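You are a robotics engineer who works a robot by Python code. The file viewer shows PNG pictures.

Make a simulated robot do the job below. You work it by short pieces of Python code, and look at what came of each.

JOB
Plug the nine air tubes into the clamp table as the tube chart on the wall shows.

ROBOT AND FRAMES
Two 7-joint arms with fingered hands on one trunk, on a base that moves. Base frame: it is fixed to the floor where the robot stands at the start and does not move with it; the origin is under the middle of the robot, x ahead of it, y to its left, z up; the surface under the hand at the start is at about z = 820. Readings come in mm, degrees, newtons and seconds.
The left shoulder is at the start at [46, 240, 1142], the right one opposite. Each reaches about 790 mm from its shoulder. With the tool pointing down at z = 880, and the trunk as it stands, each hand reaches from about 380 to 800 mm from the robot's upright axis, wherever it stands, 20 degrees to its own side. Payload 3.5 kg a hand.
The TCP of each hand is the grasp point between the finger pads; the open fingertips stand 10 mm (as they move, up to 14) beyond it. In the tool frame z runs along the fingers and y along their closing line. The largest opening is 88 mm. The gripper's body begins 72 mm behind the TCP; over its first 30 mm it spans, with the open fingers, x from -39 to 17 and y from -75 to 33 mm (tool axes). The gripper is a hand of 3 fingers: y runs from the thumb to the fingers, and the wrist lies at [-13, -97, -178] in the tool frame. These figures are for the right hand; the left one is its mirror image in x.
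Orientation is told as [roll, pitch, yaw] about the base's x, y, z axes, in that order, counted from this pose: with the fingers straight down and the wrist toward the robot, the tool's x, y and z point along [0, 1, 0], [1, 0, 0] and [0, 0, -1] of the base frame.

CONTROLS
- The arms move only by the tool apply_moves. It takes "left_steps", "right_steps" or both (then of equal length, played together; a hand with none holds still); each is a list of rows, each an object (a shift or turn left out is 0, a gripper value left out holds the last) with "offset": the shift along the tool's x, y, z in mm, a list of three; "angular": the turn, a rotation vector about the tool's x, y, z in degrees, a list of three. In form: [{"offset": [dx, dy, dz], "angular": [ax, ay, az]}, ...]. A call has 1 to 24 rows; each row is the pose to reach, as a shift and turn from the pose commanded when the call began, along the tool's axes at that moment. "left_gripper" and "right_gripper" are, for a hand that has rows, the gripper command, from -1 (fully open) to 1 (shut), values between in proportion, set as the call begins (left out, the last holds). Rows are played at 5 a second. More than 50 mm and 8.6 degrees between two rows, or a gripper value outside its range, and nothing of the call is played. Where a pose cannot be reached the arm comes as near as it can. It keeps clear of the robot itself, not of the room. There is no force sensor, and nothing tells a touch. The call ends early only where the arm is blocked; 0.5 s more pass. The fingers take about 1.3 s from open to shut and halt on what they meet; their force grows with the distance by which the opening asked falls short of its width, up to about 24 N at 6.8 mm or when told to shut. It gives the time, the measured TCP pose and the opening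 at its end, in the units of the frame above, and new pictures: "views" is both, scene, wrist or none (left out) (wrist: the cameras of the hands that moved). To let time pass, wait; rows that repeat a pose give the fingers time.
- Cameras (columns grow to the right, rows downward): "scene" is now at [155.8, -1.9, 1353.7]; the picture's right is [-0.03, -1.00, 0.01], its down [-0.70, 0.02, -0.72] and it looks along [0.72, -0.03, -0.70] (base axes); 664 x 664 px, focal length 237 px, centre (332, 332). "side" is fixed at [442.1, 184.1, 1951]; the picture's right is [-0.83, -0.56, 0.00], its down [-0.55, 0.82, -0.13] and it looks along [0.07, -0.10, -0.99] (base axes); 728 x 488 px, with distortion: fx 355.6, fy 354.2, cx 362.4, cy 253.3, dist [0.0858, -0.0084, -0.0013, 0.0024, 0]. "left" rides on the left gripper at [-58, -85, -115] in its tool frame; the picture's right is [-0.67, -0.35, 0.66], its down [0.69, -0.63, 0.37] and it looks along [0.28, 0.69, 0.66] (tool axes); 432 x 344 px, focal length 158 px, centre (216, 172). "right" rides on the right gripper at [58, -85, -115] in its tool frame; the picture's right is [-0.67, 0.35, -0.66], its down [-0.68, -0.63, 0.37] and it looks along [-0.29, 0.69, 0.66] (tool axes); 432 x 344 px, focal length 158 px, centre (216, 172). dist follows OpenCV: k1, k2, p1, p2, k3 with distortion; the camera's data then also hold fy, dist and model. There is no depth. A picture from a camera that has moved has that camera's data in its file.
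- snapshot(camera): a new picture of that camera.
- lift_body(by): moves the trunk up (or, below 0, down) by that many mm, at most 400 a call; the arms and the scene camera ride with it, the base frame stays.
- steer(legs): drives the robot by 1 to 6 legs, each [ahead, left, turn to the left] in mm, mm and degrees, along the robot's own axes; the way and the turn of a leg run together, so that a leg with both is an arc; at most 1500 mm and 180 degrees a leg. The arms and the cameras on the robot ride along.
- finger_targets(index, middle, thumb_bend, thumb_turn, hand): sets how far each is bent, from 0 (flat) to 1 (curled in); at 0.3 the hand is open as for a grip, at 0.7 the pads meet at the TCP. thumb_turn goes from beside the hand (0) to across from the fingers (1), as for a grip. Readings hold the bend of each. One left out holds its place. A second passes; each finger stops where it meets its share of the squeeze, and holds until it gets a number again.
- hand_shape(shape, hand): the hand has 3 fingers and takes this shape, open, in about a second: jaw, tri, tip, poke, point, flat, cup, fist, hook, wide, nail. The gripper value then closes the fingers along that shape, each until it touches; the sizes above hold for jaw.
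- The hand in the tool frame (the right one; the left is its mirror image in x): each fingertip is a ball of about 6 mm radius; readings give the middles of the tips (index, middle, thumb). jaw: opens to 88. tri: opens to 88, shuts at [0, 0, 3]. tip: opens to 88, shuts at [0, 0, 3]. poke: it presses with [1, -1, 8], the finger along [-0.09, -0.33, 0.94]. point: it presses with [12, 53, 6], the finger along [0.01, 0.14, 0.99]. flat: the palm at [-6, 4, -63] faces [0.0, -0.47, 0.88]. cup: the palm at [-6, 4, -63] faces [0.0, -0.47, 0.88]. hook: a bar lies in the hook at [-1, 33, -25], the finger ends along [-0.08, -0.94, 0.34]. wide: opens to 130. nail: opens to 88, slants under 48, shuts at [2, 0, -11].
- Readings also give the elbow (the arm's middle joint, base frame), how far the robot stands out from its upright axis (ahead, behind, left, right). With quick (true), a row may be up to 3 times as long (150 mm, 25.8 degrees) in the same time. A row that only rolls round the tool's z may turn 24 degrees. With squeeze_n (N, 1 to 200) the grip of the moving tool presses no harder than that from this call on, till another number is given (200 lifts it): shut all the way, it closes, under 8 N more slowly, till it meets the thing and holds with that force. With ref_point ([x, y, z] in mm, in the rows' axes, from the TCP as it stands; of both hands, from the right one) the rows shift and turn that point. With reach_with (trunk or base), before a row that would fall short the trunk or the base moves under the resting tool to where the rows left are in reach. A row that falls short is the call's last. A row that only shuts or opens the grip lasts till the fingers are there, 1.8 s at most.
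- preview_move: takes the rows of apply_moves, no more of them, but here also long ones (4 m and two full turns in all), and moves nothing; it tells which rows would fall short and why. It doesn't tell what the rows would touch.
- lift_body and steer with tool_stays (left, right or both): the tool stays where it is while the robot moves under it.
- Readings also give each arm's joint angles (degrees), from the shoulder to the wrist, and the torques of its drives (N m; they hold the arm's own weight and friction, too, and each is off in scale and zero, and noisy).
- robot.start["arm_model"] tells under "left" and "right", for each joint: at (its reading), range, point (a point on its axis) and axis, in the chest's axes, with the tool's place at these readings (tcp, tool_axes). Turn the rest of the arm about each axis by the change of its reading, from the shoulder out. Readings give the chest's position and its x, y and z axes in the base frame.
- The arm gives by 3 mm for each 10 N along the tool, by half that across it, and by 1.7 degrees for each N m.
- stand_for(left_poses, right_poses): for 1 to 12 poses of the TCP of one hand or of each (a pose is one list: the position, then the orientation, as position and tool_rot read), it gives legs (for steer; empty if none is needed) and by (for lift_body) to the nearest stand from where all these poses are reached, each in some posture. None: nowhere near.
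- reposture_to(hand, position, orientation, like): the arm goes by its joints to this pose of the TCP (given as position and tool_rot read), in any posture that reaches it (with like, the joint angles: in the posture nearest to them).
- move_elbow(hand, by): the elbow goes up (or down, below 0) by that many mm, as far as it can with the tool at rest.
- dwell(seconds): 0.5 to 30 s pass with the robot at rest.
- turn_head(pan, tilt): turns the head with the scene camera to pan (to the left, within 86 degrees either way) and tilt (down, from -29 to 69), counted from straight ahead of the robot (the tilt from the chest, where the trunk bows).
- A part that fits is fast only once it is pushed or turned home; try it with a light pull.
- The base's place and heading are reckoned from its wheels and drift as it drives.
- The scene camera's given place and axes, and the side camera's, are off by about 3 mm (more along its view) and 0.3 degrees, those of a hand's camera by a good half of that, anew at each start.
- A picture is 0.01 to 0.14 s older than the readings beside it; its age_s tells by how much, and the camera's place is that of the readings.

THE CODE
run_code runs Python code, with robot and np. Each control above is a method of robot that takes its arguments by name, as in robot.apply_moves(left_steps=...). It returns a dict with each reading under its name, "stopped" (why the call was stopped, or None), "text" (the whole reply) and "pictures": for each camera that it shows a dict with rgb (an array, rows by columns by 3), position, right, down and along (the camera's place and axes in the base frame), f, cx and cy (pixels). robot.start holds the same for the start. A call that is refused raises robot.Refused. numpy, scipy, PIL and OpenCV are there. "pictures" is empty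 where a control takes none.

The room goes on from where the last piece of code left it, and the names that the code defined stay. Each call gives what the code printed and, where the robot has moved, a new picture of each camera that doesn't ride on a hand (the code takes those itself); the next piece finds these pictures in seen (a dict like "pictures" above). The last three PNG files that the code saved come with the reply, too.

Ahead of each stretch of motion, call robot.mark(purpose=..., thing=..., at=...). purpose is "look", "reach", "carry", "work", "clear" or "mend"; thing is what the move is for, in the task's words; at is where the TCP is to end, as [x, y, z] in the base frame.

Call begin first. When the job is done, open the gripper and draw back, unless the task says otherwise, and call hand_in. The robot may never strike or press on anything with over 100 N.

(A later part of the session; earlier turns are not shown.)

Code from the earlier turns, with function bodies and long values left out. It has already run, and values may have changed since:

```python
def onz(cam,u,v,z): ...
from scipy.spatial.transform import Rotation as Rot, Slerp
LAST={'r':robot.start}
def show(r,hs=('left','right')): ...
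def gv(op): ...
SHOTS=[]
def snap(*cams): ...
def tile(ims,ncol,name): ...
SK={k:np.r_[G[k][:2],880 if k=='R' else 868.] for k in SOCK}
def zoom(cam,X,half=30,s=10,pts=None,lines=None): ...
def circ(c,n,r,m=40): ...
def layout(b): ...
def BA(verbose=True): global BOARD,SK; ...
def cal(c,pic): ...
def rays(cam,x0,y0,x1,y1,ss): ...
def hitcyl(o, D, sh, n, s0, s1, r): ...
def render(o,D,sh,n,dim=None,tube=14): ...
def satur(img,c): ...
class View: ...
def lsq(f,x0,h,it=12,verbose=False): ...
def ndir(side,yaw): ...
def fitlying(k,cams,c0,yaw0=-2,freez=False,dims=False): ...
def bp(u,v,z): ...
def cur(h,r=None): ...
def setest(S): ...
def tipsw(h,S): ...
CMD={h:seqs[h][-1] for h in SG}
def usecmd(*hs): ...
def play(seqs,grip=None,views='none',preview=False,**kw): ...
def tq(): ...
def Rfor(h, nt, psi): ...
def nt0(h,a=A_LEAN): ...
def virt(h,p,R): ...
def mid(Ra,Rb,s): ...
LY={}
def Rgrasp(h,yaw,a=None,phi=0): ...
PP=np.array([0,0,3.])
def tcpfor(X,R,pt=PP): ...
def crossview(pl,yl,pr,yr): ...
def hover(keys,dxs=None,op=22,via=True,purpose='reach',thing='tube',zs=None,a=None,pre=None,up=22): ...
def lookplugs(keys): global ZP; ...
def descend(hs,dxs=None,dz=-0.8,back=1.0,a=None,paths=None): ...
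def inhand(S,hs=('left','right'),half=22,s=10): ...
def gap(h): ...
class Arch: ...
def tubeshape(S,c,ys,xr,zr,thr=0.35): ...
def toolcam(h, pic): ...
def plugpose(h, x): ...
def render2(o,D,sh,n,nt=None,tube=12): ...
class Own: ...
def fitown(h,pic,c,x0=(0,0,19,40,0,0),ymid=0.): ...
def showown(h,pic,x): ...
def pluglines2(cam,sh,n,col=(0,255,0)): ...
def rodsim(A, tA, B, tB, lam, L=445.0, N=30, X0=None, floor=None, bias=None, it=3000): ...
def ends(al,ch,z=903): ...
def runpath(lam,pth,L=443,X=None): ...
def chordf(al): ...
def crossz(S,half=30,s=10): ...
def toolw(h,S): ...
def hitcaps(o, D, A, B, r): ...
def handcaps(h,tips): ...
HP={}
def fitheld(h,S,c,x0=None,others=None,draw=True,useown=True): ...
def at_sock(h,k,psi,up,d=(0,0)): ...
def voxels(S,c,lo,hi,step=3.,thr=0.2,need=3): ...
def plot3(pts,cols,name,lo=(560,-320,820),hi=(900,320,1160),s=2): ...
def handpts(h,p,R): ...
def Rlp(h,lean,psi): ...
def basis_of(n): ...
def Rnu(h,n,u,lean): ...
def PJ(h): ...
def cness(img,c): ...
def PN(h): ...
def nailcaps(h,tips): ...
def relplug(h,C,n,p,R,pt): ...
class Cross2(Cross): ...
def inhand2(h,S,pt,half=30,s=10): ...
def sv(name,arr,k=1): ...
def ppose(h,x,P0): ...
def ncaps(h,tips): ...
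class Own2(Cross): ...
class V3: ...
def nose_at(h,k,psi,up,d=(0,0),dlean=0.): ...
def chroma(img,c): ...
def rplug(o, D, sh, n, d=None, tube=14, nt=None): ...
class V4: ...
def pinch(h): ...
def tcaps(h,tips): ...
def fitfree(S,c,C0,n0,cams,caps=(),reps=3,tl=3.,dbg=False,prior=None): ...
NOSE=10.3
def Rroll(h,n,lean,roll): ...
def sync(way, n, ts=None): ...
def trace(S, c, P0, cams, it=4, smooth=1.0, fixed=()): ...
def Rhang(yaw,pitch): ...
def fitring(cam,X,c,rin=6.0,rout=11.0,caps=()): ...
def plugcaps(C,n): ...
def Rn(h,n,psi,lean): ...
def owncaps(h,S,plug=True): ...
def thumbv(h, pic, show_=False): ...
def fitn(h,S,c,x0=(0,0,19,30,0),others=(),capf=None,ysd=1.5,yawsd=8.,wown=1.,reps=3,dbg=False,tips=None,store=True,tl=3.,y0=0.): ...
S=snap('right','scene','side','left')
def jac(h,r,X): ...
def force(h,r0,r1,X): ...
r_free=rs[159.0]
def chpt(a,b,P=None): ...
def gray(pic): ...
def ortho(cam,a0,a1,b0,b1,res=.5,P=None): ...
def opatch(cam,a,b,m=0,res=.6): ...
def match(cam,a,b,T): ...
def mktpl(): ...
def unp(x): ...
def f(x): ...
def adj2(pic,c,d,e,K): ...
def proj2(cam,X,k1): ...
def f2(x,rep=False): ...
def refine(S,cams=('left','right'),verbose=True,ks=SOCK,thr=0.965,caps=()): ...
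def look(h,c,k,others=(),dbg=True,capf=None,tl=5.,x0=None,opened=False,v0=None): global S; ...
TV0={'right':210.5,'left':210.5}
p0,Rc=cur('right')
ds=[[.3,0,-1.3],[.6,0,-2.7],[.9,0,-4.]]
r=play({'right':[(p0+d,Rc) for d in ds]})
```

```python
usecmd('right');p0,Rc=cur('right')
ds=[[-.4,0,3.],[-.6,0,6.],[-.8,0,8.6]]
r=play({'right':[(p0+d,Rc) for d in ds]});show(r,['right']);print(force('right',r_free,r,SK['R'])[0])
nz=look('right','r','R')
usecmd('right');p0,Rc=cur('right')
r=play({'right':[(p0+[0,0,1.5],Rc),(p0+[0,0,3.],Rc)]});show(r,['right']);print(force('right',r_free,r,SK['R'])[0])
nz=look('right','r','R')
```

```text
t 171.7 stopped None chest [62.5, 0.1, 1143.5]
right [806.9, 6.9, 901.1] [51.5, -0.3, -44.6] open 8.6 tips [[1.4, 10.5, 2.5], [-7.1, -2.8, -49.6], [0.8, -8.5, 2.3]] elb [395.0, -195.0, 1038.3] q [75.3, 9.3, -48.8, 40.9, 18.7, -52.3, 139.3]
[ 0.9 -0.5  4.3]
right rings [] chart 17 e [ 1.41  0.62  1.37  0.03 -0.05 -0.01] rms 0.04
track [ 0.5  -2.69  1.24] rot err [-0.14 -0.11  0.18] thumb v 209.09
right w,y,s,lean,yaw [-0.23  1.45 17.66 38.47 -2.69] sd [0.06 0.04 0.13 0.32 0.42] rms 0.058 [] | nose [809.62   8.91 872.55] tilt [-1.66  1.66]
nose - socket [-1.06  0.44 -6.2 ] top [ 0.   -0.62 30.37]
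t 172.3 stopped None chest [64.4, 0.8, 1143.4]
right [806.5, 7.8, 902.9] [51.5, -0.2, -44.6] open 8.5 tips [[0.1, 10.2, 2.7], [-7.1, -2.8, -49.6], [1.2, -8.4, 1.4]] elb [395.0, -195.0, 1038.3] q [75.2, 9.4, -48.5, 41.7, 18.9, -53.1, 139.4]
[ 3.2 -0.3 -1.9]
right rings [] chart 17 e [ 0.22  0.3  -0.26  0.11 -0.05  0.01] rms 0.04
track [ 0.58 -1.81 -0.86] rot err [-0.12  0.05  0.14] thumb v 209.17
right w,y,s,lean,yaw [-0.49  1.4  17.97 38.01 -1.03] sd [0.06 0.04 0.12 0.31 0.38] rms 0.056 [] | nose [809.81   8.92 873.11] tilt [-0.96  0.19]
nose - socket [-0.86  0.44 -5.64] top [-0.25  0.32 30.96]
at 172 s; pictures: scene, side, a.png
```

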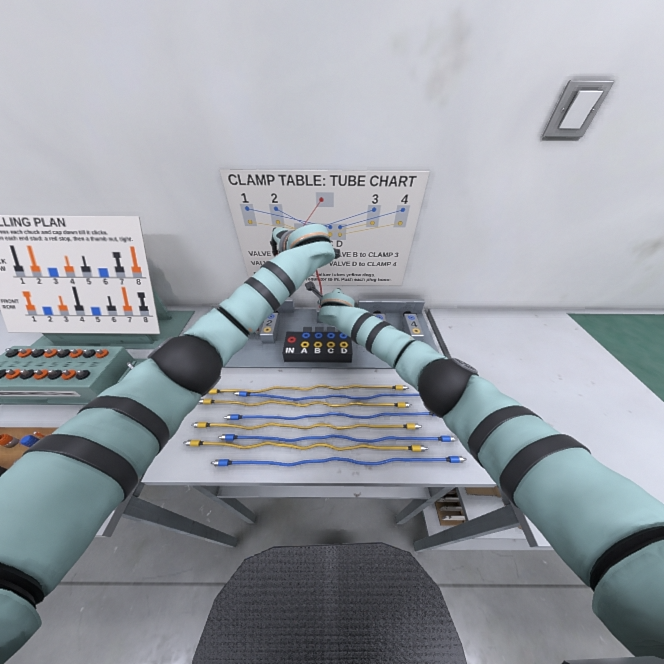

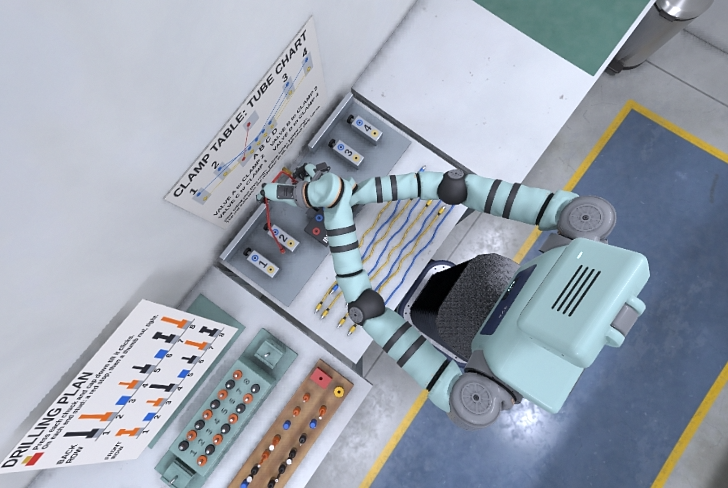

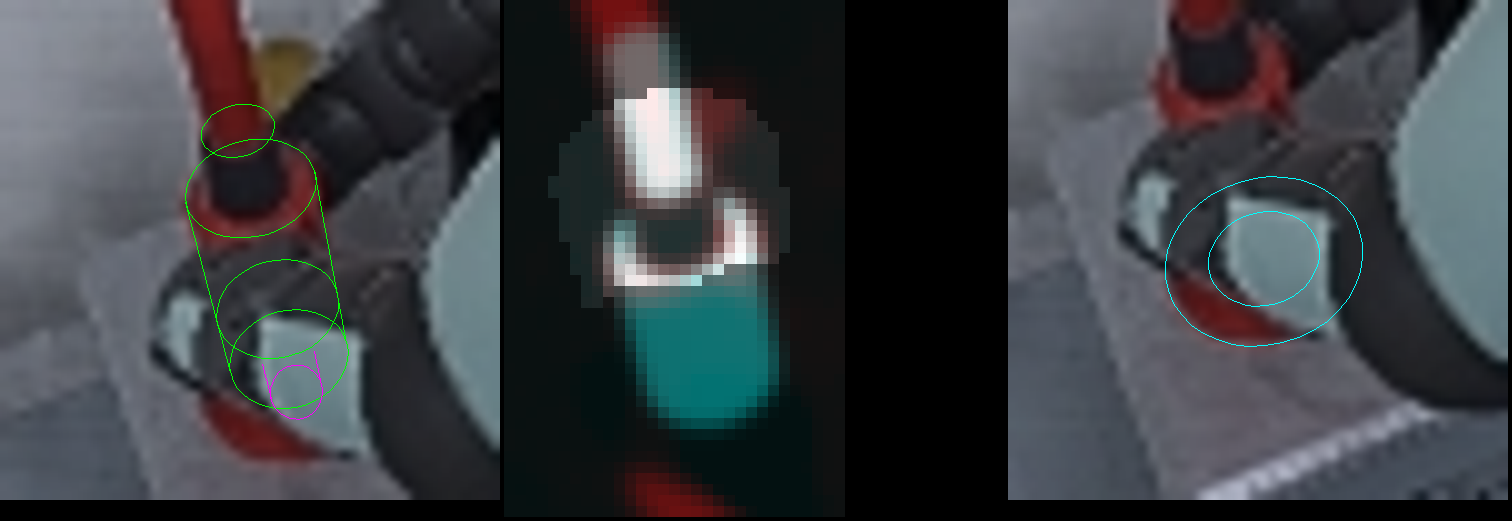

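```python
rs={}
for sx in SHOTS: rs[sx['r']['time_s']]=sx['r']
with np.printoptions(precision=2):
    for t in (168.2,169.1,170.0,170.8,171.7,172.3):
        dt=np.array(rs[t]['right_joint torques'])-np.array(r_free['right_joint torques']);print(t,dt,'plug',force('right',r_free,rs[t],SK['R']+[0,0,20])[0],force('right',r_free,rs[t],SK['R']+[0,0,20])[2])
    print(jac('right',rs[170.8],SK['R']+[0,0,20])[:,2],jac('right',rs[170.8],[805,-25,901])[:,2])
# knob from clean views
ims=[]
for i in (158,121,132):
    cam=cal(SHOTS[i]['cam'],SHOTS[i]['pic']);K=np.array([809.4,-27.5,0]);ims.append(zoom(cam,K+[0,0,892],25,10,lines=[(circ(K+[0,0,z],np.array([0,0,1.]),13),(0,255,0)) for z in (878.7,901)]))
cam=cal('right',SHOTS[[i for i,sx in enumerate(SHOTS) if sx['r']['time_s']==170.8][0]]['pic']);ims.append(zoom(cam,K+[0,0,901],50,5,lines=[(circ(K+[0,0,z],np.array([0,0,1.]),13),(0,255,0)) for z in (878.7,901)]))
tile(ims,4,'a.png')
for psi,lean in ((30,52),(20,55),(45,52),(10,55)):
    Rg=Rlp('right',lean,psi);pg=tcpfor(SK['R']+[0,0,18],Rg);print(psi,lean,play({'right':[(pg,Rg)]},preview=True)['text'][:160].replace('\n',' '))
```

```text
168.2 [-4.06 -1.21 -1.5  -1.41  0.44 -0.43 -0.18] plug [0.47 0.21 5.58] [ 0.1   0.63  0.46 -0.    0.04  0.    0.01]
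169.1 [-6.99 -3.03 -2.55 -1.7   1.01 -0.42 -0.26] plug [ 0.71 -1.64  9.92] [ 0.39  0.65  0.57 -0.06  0.    0.03 -0.03]
170.0 [-9.78 -2.73 -2.63 -1.79  1.29 -0.54 -0.34] plug [ 1.9  -1.71 12.17] [ 1.46 -0.26  0.15 -0.38 -0.02  0.02 -0.04]
170.8 [-14.06  -4.28  -4.26  -4.16   1.97  -1.02  -0.42] plug [-1.9  -2.97 21.03] [ 0.54  0.53  0.54 -0.09 -0.14  0.11 -0.16]
171.7 [-3.92 -1.01 -1.22 -0.51  0.48 -0.25 -0.1 ] plug [ 1.24 -0.37  4.14] [ 0.93 -0.03  0.33 -0.26 -0.02  0.03 -0.04]
172.3 [ 0.04 -1.12 -0.28  1.14  0.11  0.13  0.03] plug [ 3.71 -0.22 -1.91] [ 0.67  0.1   0.29 -0.17 -0.01  0.02 -0.03]
[ 0.69  0.1   0.18  0.25 -0.08  0.07  0.03] [ 0.68  0.12  0.15  0.23 -0.11  0.04  0.  ]
30 52 every row is in reach right fingertips at the last pose, as now bent (base frame): [[820.0, 4.0, 898.0], [790.0, -23.0, 935.0], [804.0, 14.0, 899.0]]
20 55 every row is in reach right fingertips at the last pose, as now bent (base frame): [[821.0, 6.0, 898.0], [797.0, -24.0, 937.0], [804.0, 12.0, 899.0]]
45 52 every row is in reach right fingertips at the last pose, as now bent (base frame): [[818.0, 2.0, 898.0], [783.0, -16.0, 935.0], [806.0, 15.0, 899.0]]
10 55 right hand would fall short: row 1 (row 1: the arm is stretched; short by 3.0 mm and 8.0 degrees; the last pose is in reach with the trunk moved by -100.0 mm; w
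at 172 s; pictures: scene, side
```

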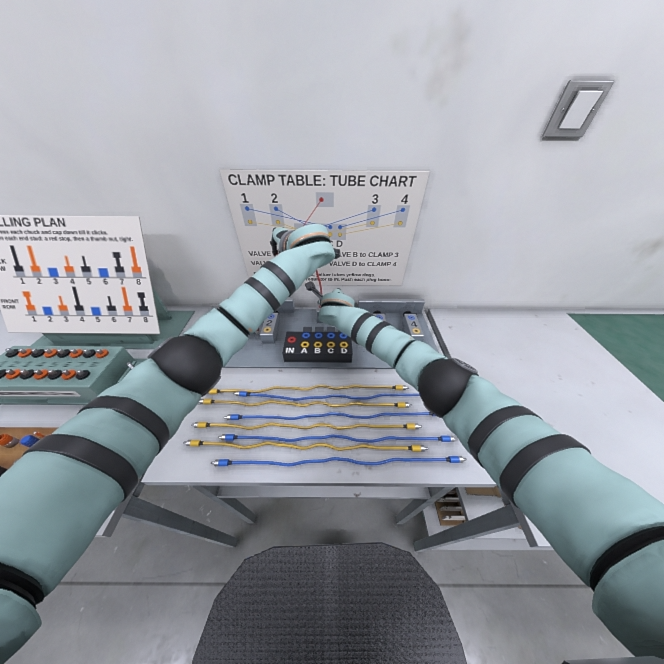

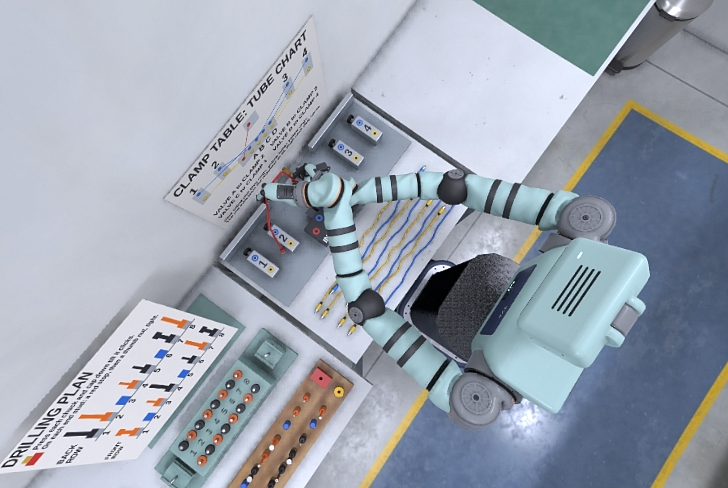

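```python
setest(S);p0,Rc=cur('right')
Rg=Rlp('right',52,42);Wg=Rg@ppose('right',[0,0,0,52,0],np.zeros(3))[2]
X=SK['R']+[-.2,0,25.]-.7*Wg;X0=p0+Rc@PP
seq=[(p0+[0,0,-1],Rc)]+[(tcpfor(X0+(X-X0)*s,mid(Rc,Rg,s)),mid(Rc,Rg,s)) for s in (.15,.45,.8,1.)]
robot.mark(purpose='mend',thing='red tube, grip the plug clear of the knob',at=[float(x) for x in seq[-1][0]])
r=play({'right':seq},grip={'right':gv(20)});show(r,['right']);r_free=r
nz=look('right','r','R',x0=[.7,0,21,52,0],opened=True)
```

```text
t 174.5 stopped None chest [64.3, 0.8, 1143.5]
right [808.2, 7.9, 905.6] [38.1, 0.1, -41.9] open 21.2 tips [[0.3, 16.0, 3.5], [-7.3, -1.3, -41.0], [-0.3, -15.8, 1.6]] elb [400.3, -155.5, 1072.9] q [83.8, 4.6, -46.2, 26.9, 32.9, -56.7, 119.9]
right rings [] chart 19 e [ 0.5   0.79  0.11  0.03 -0.03 -0.05] rms 0.03
track [0.03 0.48 1.27] rot err [ 0.03 -0.01  0.02] thumb v 217.03
right w,y,s,lean,yaw [ 0.77 -0.73 20.13 50.73  1.39] sd [0.04 0.07 0.15 0.16 0.29] rms 0.044 [] | nose [810.11   8.51 874.59] tilt [ 0.2  -1.84]
nose - socket [-0.56  0.04 -4.16] top [-0.69  1.21 32.42]
at 175 s; pictures: scene, side, a.png
```

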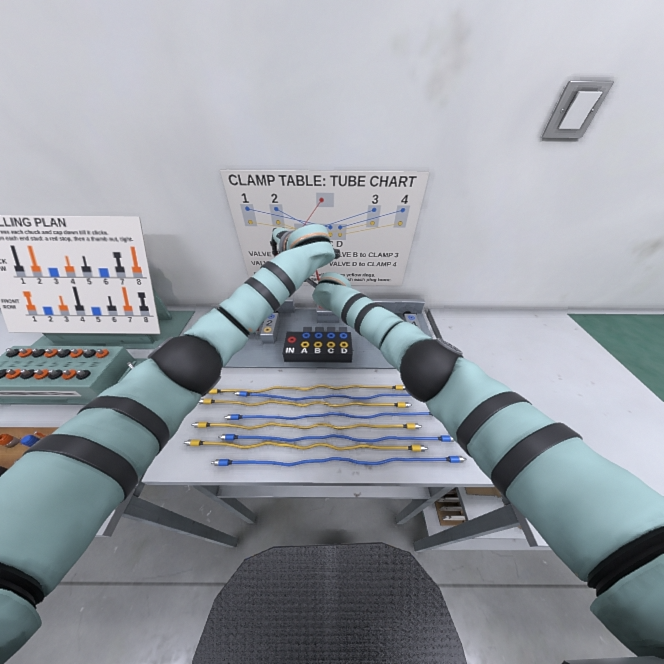

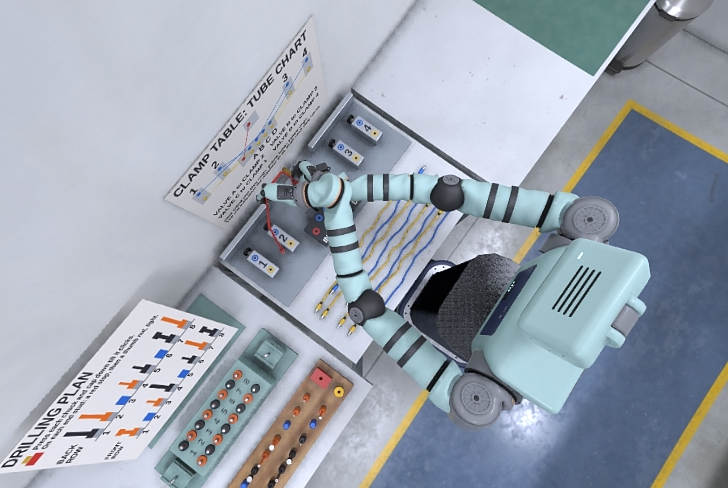

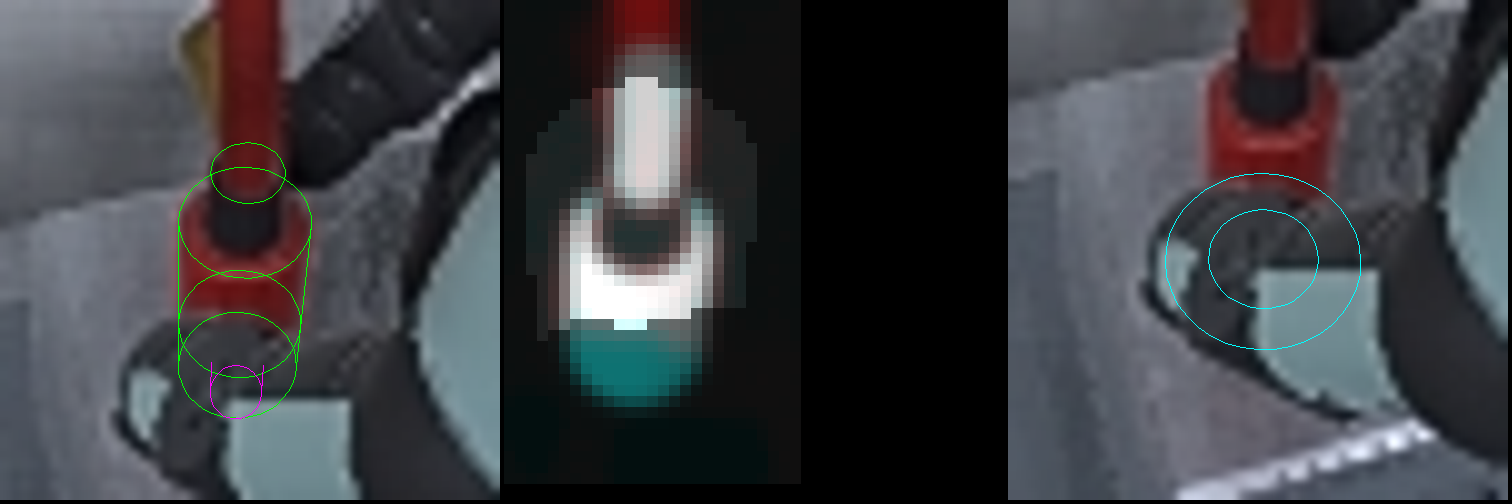

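```python
usecmd('right');p0,Rc=cur('right');p1=p0+.2*Wg-.3*Rc[:,1]+[0,0,-1]
robot.mark(purpose='work',thing='red tube, press the plug home in the regulator',at=[float(x) for x in p1+[0,0,-12]])
r=play({'right':[(p1,Rc)]*4},grip={'right':1.});usecmd('right')
nz=look('right','r','R',x0=[.3,0,20,51,0]);usecmd('right','left');pl0,Rl0=cur('left')
ds=[np.array([.05*z,0,-z]) for z in (3,6,9,12)]
r=play({'right':[(p1+d,Rc) for d in ds]});show(r,['right']);print(force('right',r_free,r,SK['R']+[0,0,20])[0])
nz=look('right','r','R')
```

```text
right rings [] chart 18 e [ 0.94  0.97  1.45  0.09 -0.01 -0.07] rms 0.03
track [0.15 0.57 1.57] rot err [ 0.01  0.01 -0.06] thumb v 210.99
right w,y,s,lean,yaw [ 2.05 -0.52 19.93 48.09  1.37] sd [0.04 0.04 0.14 0.2  0.39] rms 0.051 [] | nose [810.2    8.73 874.03] tilt [-1.61 -3.8 ]
nose - socket [-0.47  0.25 -4.72] top [ 0.56  2.68 31.79]
t 177.1 stopped None chest [59.1, -0.8, 1144.2]
right [807.6, 6.4, 901.0] [38.5, -0.2, -41.9] open 6.4 tips [[0.7, 8.3, 2.9], [-7.3, -2.6, -49.1], [2.1, -9.2, 1.9]] elb [398.9, -142.2, 1080.3] q [85.4, 2.2, -46.6, 19.9, 32.2, -51.4, 117.9]
[-4.4 -4.2 19.8]
right rings [] chart 18 e [ 1.23  0.72 -0.26  0.   -0.01 -0.09] rms 0.06
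track [-0.82  0.1   9.64] rot err [ 0.21 -0.56  0.06] thumb v 209.69
right w,y,s,lean,yaw [ 3.92  0.85 18.39 43.23 -2.43] sd [0.05 0.05 0.11 0.27 0.37] rms 0.061 [] | nose [809.39   8.4  871.48] tilt [-7.09 -4.66]
nose - socket [-1.28 -0.08 -7.27] top [ 3.25  2.9  28.93]
at 177 s; pictures: scene, side, a.png
```

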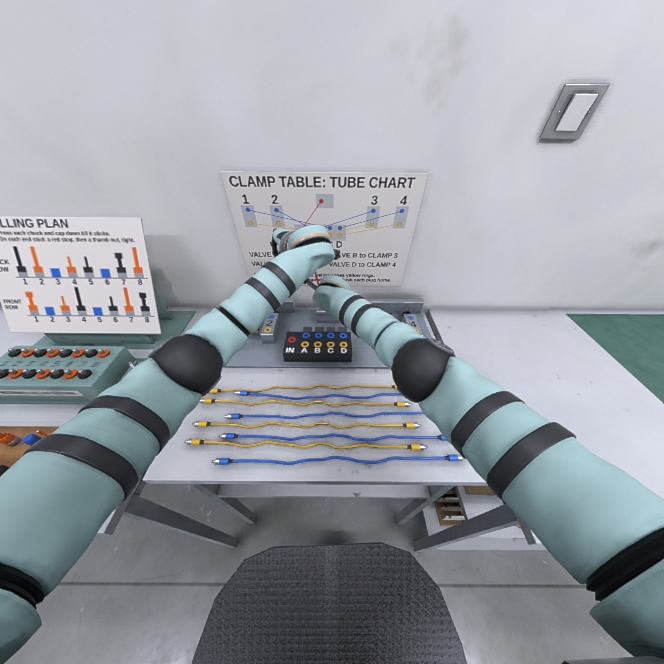

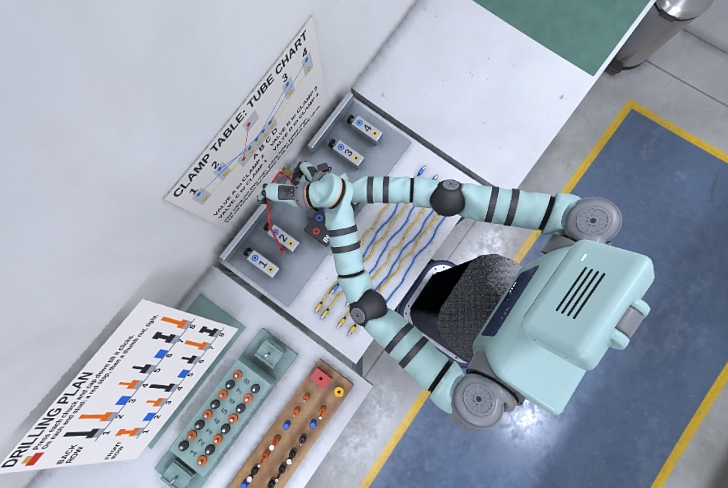

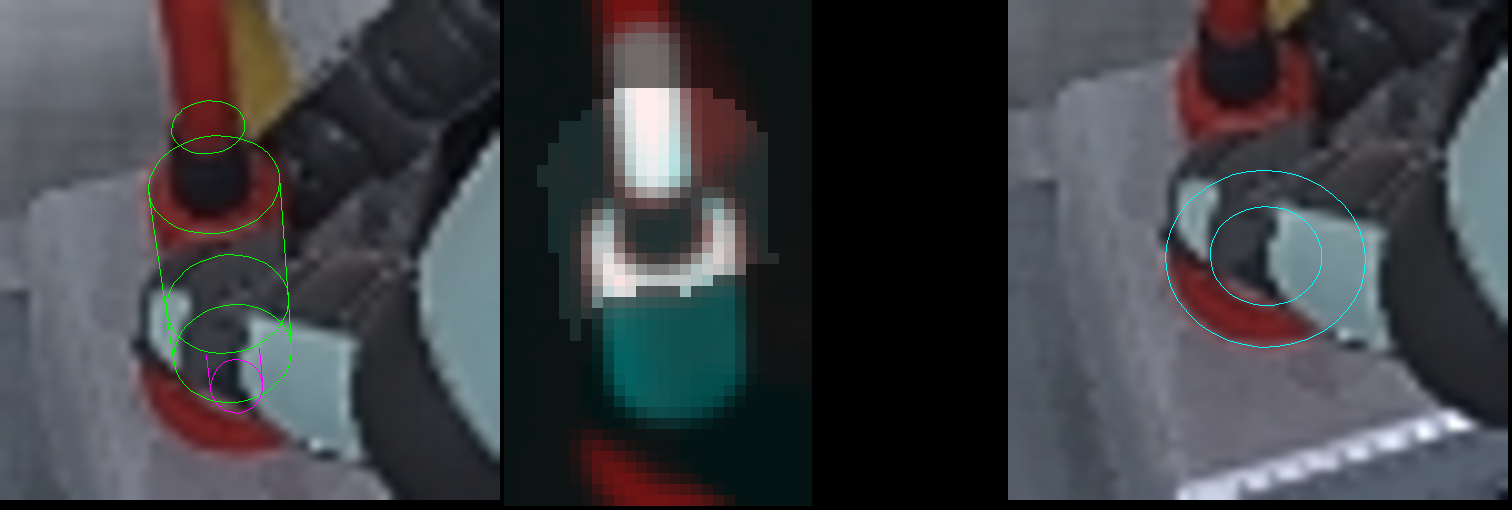

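```python
usecmd('right');p0,Rc=cur('right')
ds=[np.array([-.05*z,0,z]) for z in (3.5,7,10,11.5)]
robot.mark(purpose='work',thing='red tube, try the regulator plug with a light pull',at=[float(x) for x in p0+ds[-1]])
r=play({'right':[(p0+d,Rc) for d in ds]});print(force('right',r_free,r,SK['R']+[0,0,20])[0])
nz=look('right','r','R')
usecmd('right');p0,Rc=cur('right')
r=play({'right':[(p0+[0,0,1.5],Rc),(p0+[0,0,3.],Rc)]});print(force('right',r_free,r,SK['R']+[0,0,20])[0])
nz=look('right','r','R')
```

```text
[-0.2 -3.6  0.2]
right rings [] chart 20 e [ 0.82  1.27  0.6   0.04  0.02 -0.04] rms 0.03
track [-0.82 -0.51  2.49] rot err [-0.05 -0.07 -0.07] thumb v 212.97
right w,y,s,lean,yaw [ 7.4  -2.57 19.27 41.01  7.  ] sd [0.05 0.04 0.1  0.16 0.17] rms 0.057 [] | nose [811.05   8.31 874.52] tilt [ -2.01 -12.78]
nose - socket [ 0.38 -0.17 -4.23] top [ 1.66  8.   31.42]
[ 0.5 -2.8 -1.6]
right rings ['R'] chart 21 e [-0.09 -0.08  1.42  0.17 -0.11 -0.18] rms 0.07
track [-0.08 -0.95  1.64] rot err [-0.03  0.04 -0.11] thumb v 211.68
right w,y,s,lean,yaw [ 9.37 -1.27 25.81 40.36  5.53] sd [0.04 0.04 0.1  0.17 0.19] rms 0.057 [] | nose [812.77   7.29 869.8 ] tilt [ -3.65 -12.27]
nose - socket [ 2.1  -1.19 -8.95] top [ 4.43  6.65 26.72]
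at 179 s; pictures: scene, side, a.png
```

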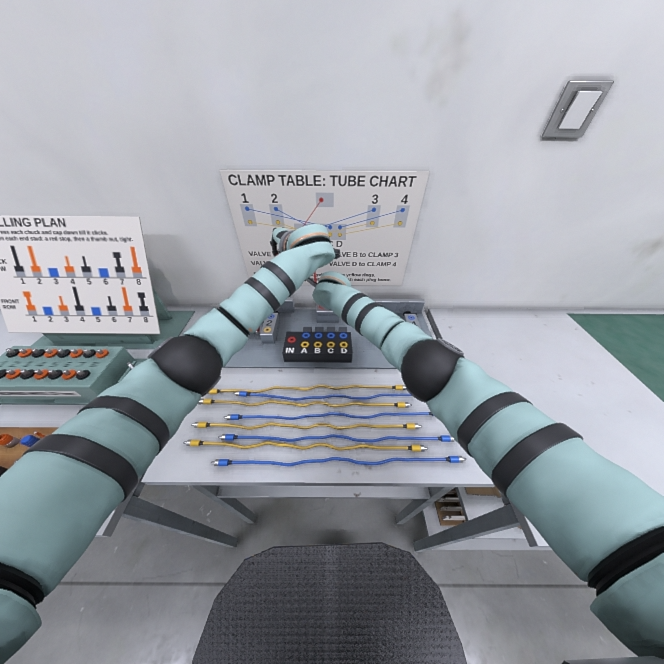

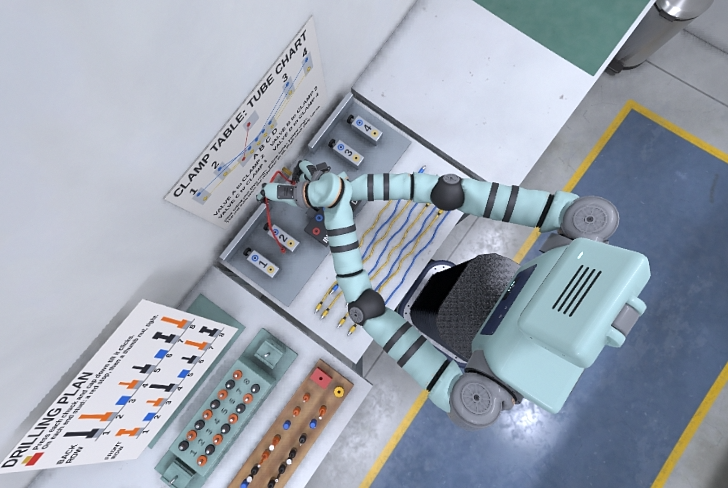

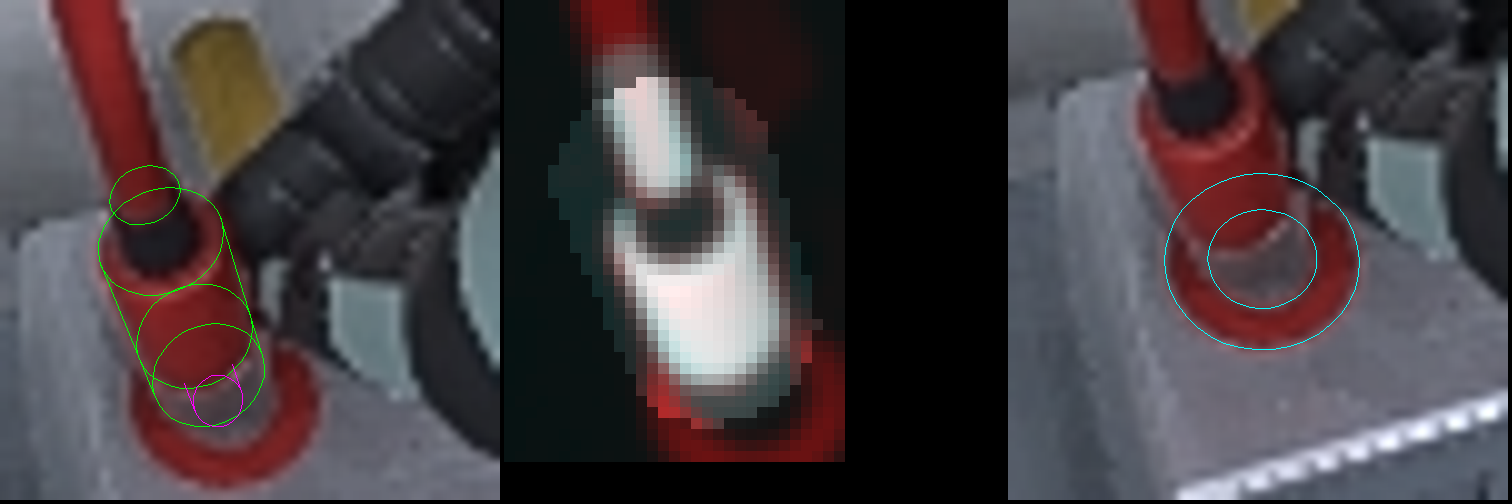

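```python
S=snap('right','scene','side');n0_=np.array([-.06,-.21,-.97]);C0=SK['R']-23*n0_
refine(S,('right','scene'),caps=plugcaps(C0,n0_))
CA,nA,ims=fitfree(S,'r',C0,n0_,['right'],dbg=True,tl=4.);print(CA+(17.3+NOSE)*nA-SK['R'])
cs=cal('scene',S['scene']);ims.append(zoom(cs,C0,14,18,lines=pluglines2(cs,CA+17.3*nA,nA)));tile(ims,3,'a.png')
# the nose as seen on lying plugs
ims=[]
for i,k in ((29,'y1R'),(27,'y1R'),(33,'y1R'),(11,'y1R')):
    cam=cal(SHOTS[i]['cam'],SHOTS[i]['pic']);c,yaw=LY[k];n=ndir('R',yaw);ims.append(zoom(cam,c+20*n,22,14))
cam=cal('left',SHOTS[135]['pic']);print(SHOTS[135]['cam'],SHOTS[135]['r']['time_s'])
for k in ('y1L','b1L','y3L','b2L'): ims.append(zoom(cam,LY[k][0]+[0,15,0],22,14))
tile(ims,4,'b.png')
```

```text
right rings ['R'] chart 21 e [-0.09 -0.12  1.47  0.17 -0.09 -0.17] rms 0.04
scene rings ['2y', '4b', 'IN', 'Ab', 'Bb', 'Cb', 'Db', 'Ay', 'By', 'Cy', 'Dy'] chart 0 e [-0.63 -0.11  0.04  0.01 -0.04  0.  ] rms 0.04
centre [812.5   13.92 900.11] dir [-0.04 -0.22 -0.98] nose [811.28   7.96 873.19] sd [0.15 0.06 0.25 0.1  0.23] rms 0.056 ['right']
[ 0.6 -0.5 -5.6]
side 111.6
at 179 s; pictures: a.png
```

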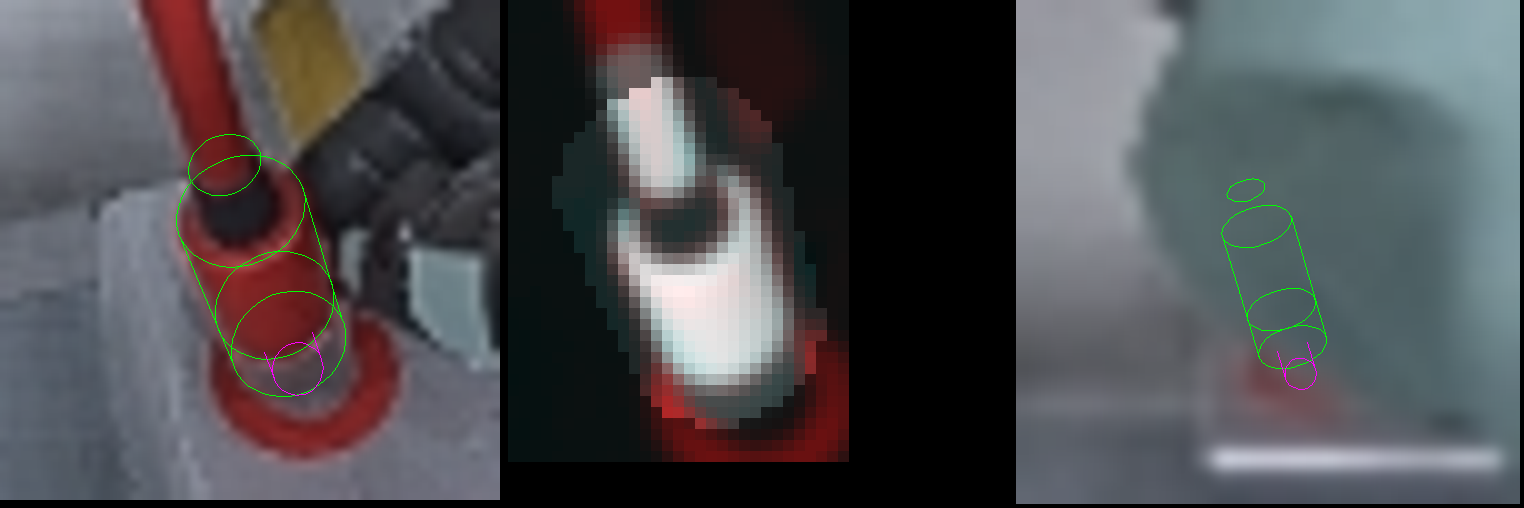

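```python
ims=[]
def noselines(cam,c,n):
    sh=c+17.3*n;return [(circ(sh+k*n,n,rr),col) for k,rr,col in ((0,6.27,(0,255,0)),(10,.3,(255,0,255)),(12,.3,(255,0,255)),(14,.3,(255,0,255)))]
for i,k in ((29,'y1R'),(27,'y1R'),(33,'y1R'),(11,'y1R')):
    cam=cal(SHOTS[i]['cam'],SHOTS[i]['pic']);c,yaw=LY[k];n=ndir('R',yaw);ims.append(zoom(cam,c+20*n,16,12))
i=[i for i,sx in enumerate(SHOTS) if sx['cam']=='left' and sx['r']['time_s']==115.5][0];cam=cal('left',SHOTS[i]['pic'])
for k in ('y1L','b1L','y3L','b2L'): ims.append(zoom(cam,LY[k][0]+[0,17,0],16,12))
i=[i for i,sx in enumerate(SHOTS) if sx['cam']=='right' and sx['r']['time_s']==134.3][-1];cam=cal('right',SHOTS[i]['pic']);ims.append(zoom(cam,[836,128,833],16,12))
i=[i for i,sx in enumerate(SHOTS) if sx['cam']=='right' and sx['r']['time_s']==100.4][-1];cam=cal('right',SHOTS[i]['pic']);ims.append(zoom(cam,onz(cam,(1020-778)/1.8,540/1.8,835),16,12))
tile(ims,4,'a.png')
```

```text
at 179 s; pictures: a.png
```

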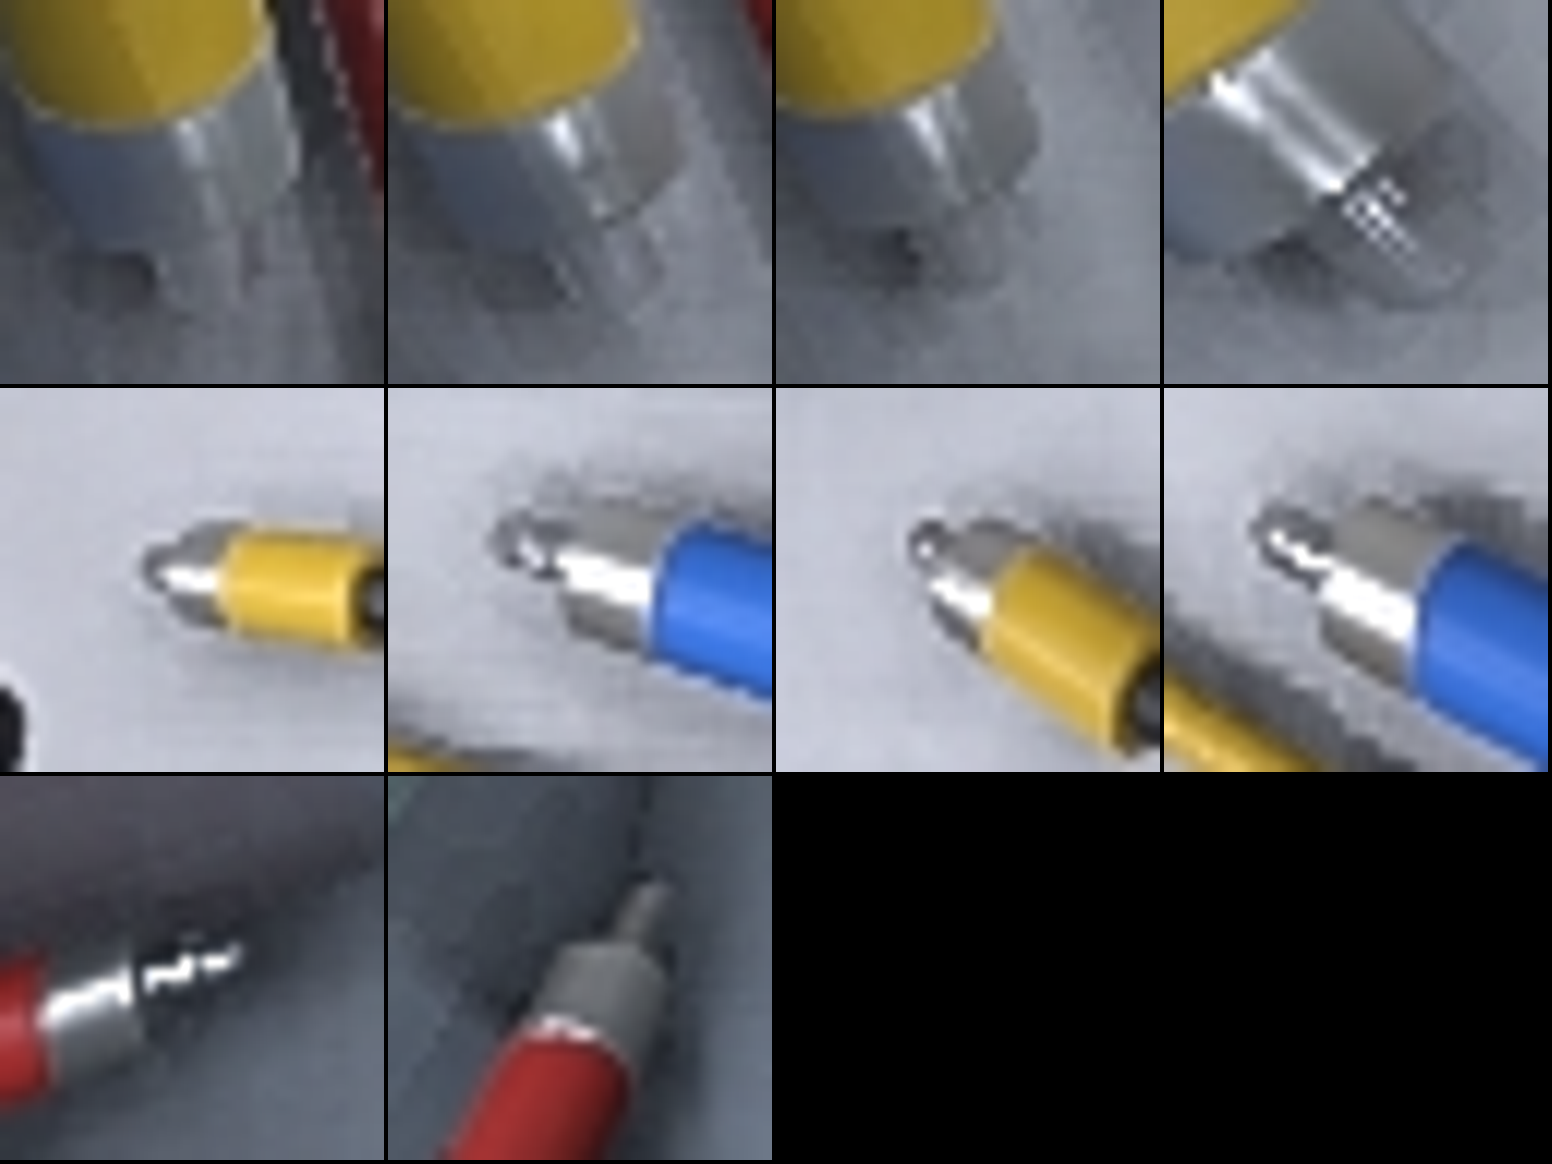

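```python
setest(S);p0,Rc=cur('right')
Rg=Rlp('right',50,38);Wg=Rg@ppose('right',[0,0,0,50,0],np.zeros(3))[2]
X=SK['R']+[0,0,37.5];X0=p0+Rc@PP
seq=[(p0-1.5*Wg,Rc),(p0-1.5*Wg,Rc)]+[(tcpfor(X0+(X-X0)*s,mid(Rc,Rg,s)),mid(Rc,Rg,s)) for s in (.3,.7,1.)]
robot.mark(purpose='mend',thing='red tube, set the fingertips on the plug shoulder',at=[float(x) for x in seq[-1][0]])
r=play({'right':seq},grip={'right':gv(24)});show(r,['right']);r_free=r
```

```text
t 181.1 stopped None chest [64.9, 1.2, 1143.2]
right [808.1, 9.3, 917.8] [39.9, -0.1, -38.0] open 23.7 tips [[0.8, 17.1, 2.9], [-7.2, -3.0, -39.8], [0.3, -19.5, 3.3]] elb [403.5, -174.4, 1069.2] q [81.5, 7.8, -44.9, 33.6, 34.0, -56.0, 116.3]
at 181 s; pictures: scene, side
```

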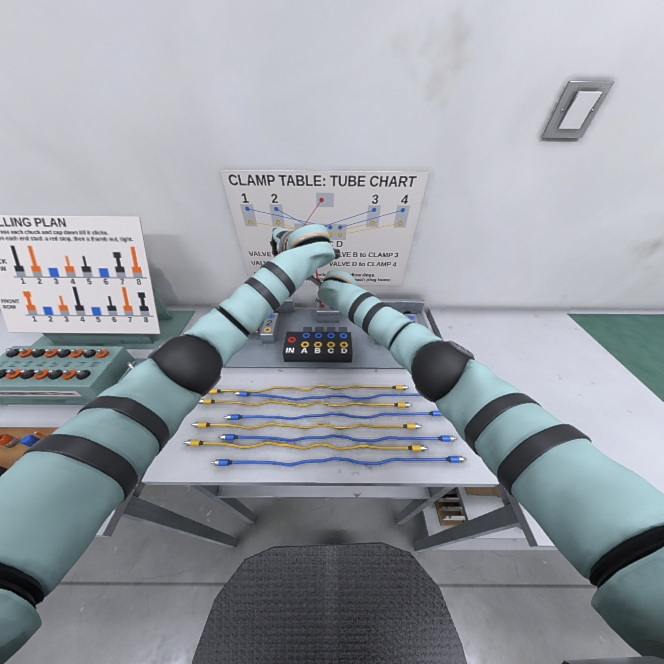

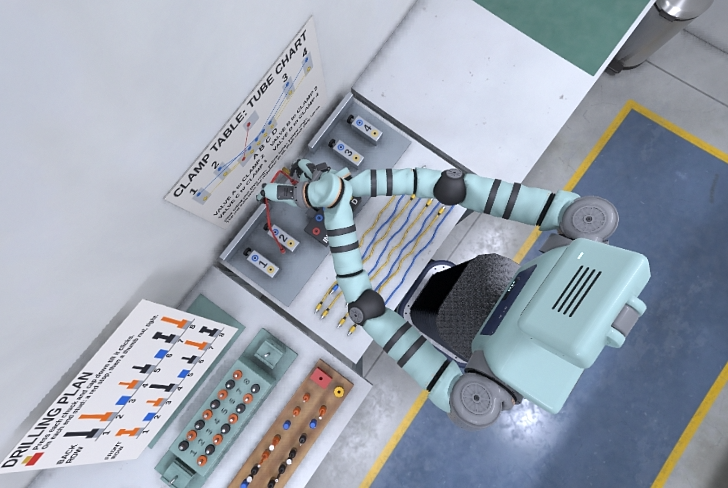

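```python
def lookfree(h,c,k,C0,n0,others=(),tl=4.):
    global S
    S=snap(h,*others);cp=owncaps(h,S,False);refine(S,[q for q in S if q!='side'],caps=cp+plugcaps(C0,n0),thr=.955)
    p,R=toolw(h,S);caps=[(p+R@A,p+R@B,rr) for A,B,rr in tcaps(h,LAST['r'][h+'_fingertips'])]
    C,n,ims=fitfree(S,c,C0,n0,[h]+list(others),caps,dbg=True,tl=tl);tile(ims,3,'a.png')
    with np.printoptions(precision=2): print('nose-socket',C+(17.3+NOSE)*n-SK[k],'top',C-9*n-SK[k],'pinch',p+R@pinch(h)-SK[k],'track',p-CMD[h][0],'thumb v',round(thumbv(h,S[h]),1))
    return C,n
CA,nA=lookfree('right','r','R',SK['R']+[1,3,22],np.array([0,-.12,-1.]))
```

```text
right rings [] chart 22 e [ 0.68  0.61  0.99 -0.03 -0.06 -0.09] rms 0.03
centre [813.1   10.83 901.33] dir [-0.03 -0.07 -1.  ] nose [812.34   8.82 873.82] sd [0.2  0.07 0.27 0.2  0.72] rms 0.058 ['right']
nose-socket [ 1.66  0.35 -4.93] top [ 2.67  3.01 31.56] pinch [-0.25  1.52 36.87] track [-0.26  1.53 -0.63] thumb v 218.2
at 181 s; pictures: a.png
```

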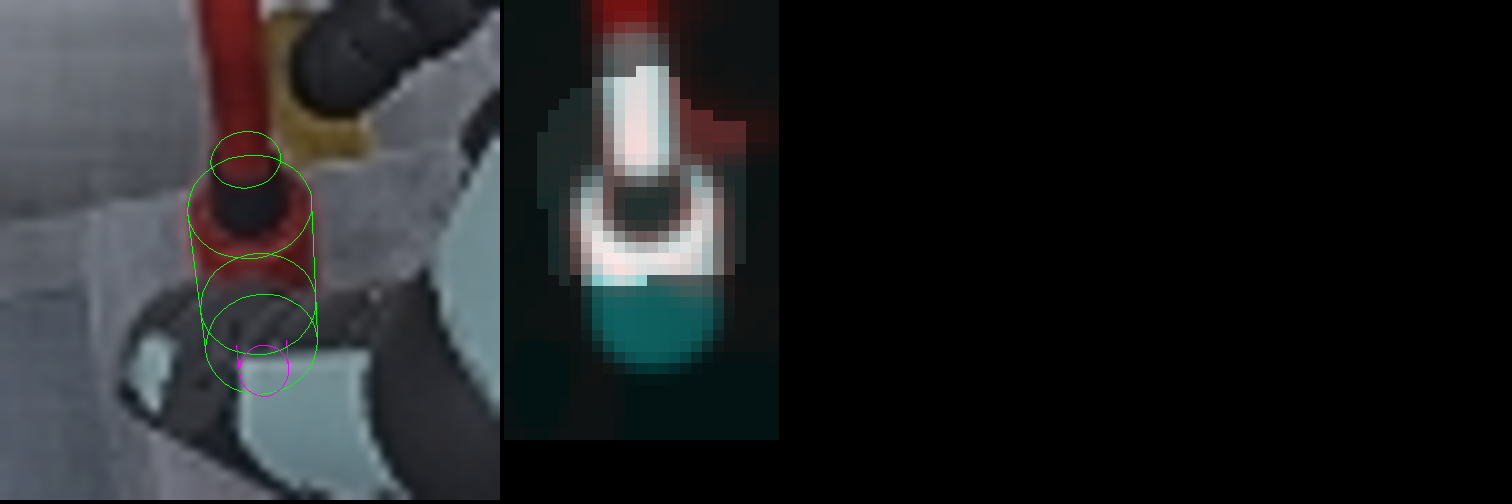

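```python
setest(S);p0,Rc=cur('right');X1=SK['R']+[1.6,3.6,39.]
p1=tcpfor(X1,Rg);r=play({'right':[(p1,Rg)]});usecmd('right')
robot.mark(purpose='work',thing='red tube, press the plug home in the regulator',at=[float(x) for x in p1+[0,0,-15]])
r=play({'right':[(p1,Rg)]*4},grip={'right':1.},squeeze_n=12);show(r,['right']);usecmd('right')
seq=[(tcpfor(SK['R']+d,Rg),Rg) for d in ([.8,1.8,37.5],[.2,.2,35.],[.3,0,32],[.5,0,29])]
r=play({'right':seq});show(r,['right']);print(force('right',r_free,r,SK['R']+[0,0,30])[0])
S=snap('right');refine(S,caps=owncaps('right',S,False));p,R=toolw('right',S);print('pinch',p+R@PP-SK['R'],'thumb v',thumbv('right',S['right']))
cam=cal('right',S['right']);tile([zoom(cam,SK['R']+[0,0,25],30,12,lines=pluglines2(cam,SK['R']+[0,0,5],np.array([0,0,-1.])))],1,'a.png')
```

```text
t 184.0 stopped None chest [64.6, 1.2, 1143.2]
right [810.2, 8.9, 919.5] [40.2, 0.3, -38.1] open 0.1 tips [[1.2, 6.1, 4.3], [-7.1, -3.0, -48.3], [0.0, -9.1, 2.6]] elb [401.2, -172.8, 1070.2] q [82.2, 7.4, -44.6, 32.3, 34.4, -55.2, 115.7]
t 185.1 stopped None chest [61.6, 1.3, 1143.5]
right [808.6, 8.4, 917.7] [40.5, 0.0, -37.9] open 0.1 tips [[1.2, 6.1, 4.3], [-6.5, -1.6, -48.4], [0.0, -9.1, 2.6]] elb [404.8, -172.6, 1067.9] q [81.7, 7.4, -44.8, 31.9, 33.7, -53.8, 115.5]
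[ 1.3  0.6 14.3]
right rings [] chart 22 e [ 0.92  0.86  0.48  0.04 -0.03 -0.02] rms 0.04
pinch [-0.2  1.1 36.4] thumb v 207.62904411574934
at 185 s; pictures: scene, side, a.png
```

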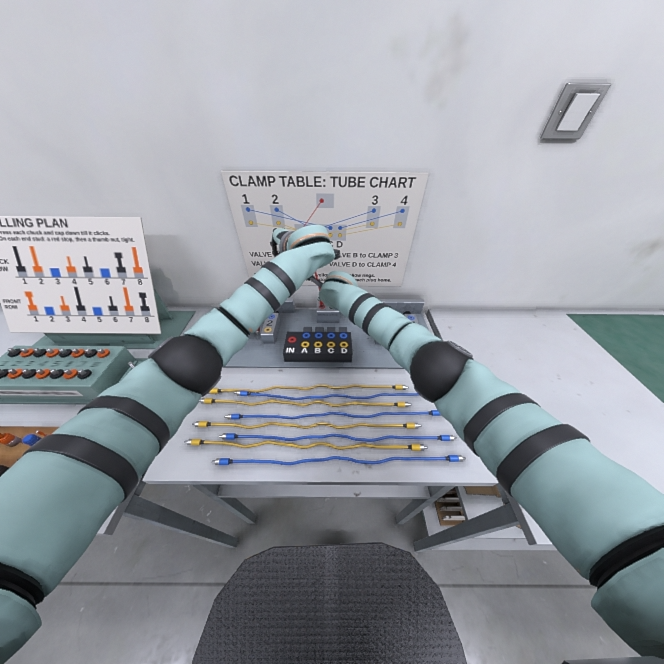

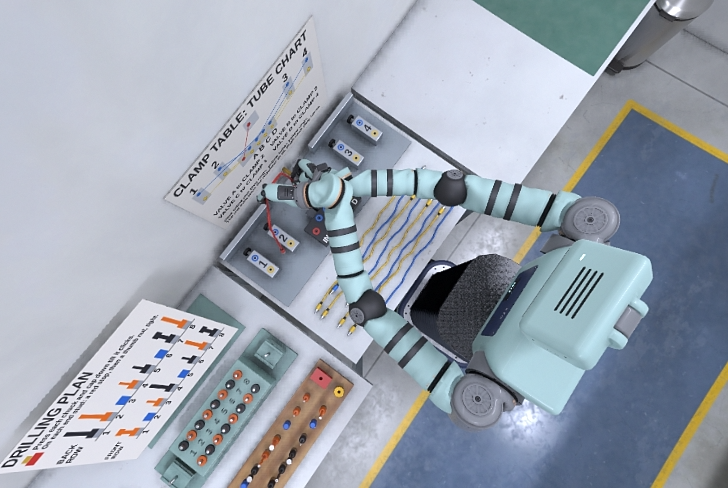

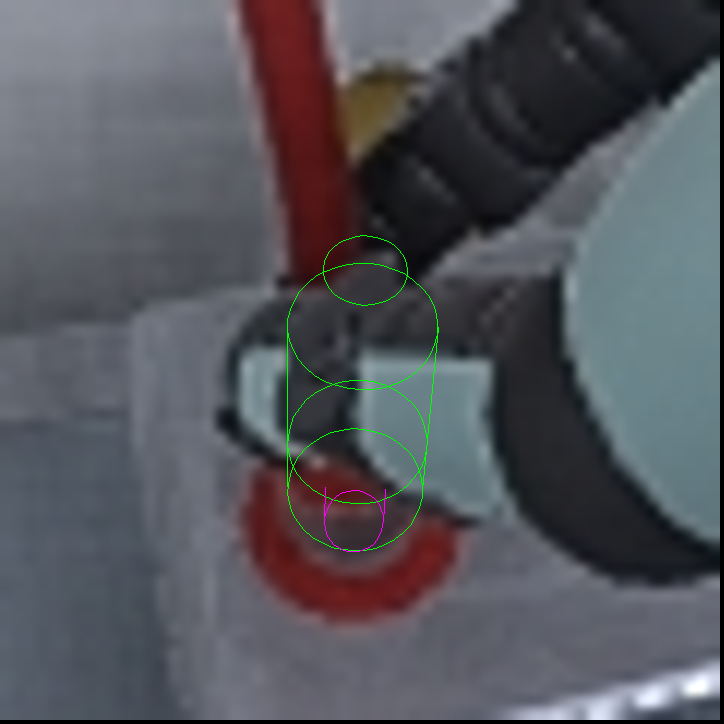

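```python
def bootlook(h,k):
    global S
    S=snap(h);refine(S,caps=owncaps(h,S,False),verbose=False);p,R=toolw(h,S);print('pinch',(p+R@PP-SK[k]).round(2),'thumb v',round(thumbv(h,S[h]),1),'F',force(h,r_free,LAST['r'],SK[k]+[0,0,30])[0],'gap',gap(h))
    cam=cal(h,S[h]);return zoom(cam,SK[k]+[0,0,25],30,12,lines=[(np.array([SK[k],SK[k]+[0,0,70]]),(0,255,0)),(circ(SK[k],np.array([0,0,1.]),6.27),(0,255,0))])
usecmd('right');p0,Rc=cur('right')
seq=[(p0-a*Wg+[0,0,-z],Rc) for a,z in ((1.2,1.5),(2.,3.5),(2.,6.))]
r=play({'right':seq},squeeze_n=18);tile([bootlook('right','R')],1,'a.png')
```

```text
pinch [-2.1 -1.  31.6] thumb v 207.1 F [ 1.2 -0.3 16.8] gap 15.2
at 186 s; pictures: scene, side, a.png
```

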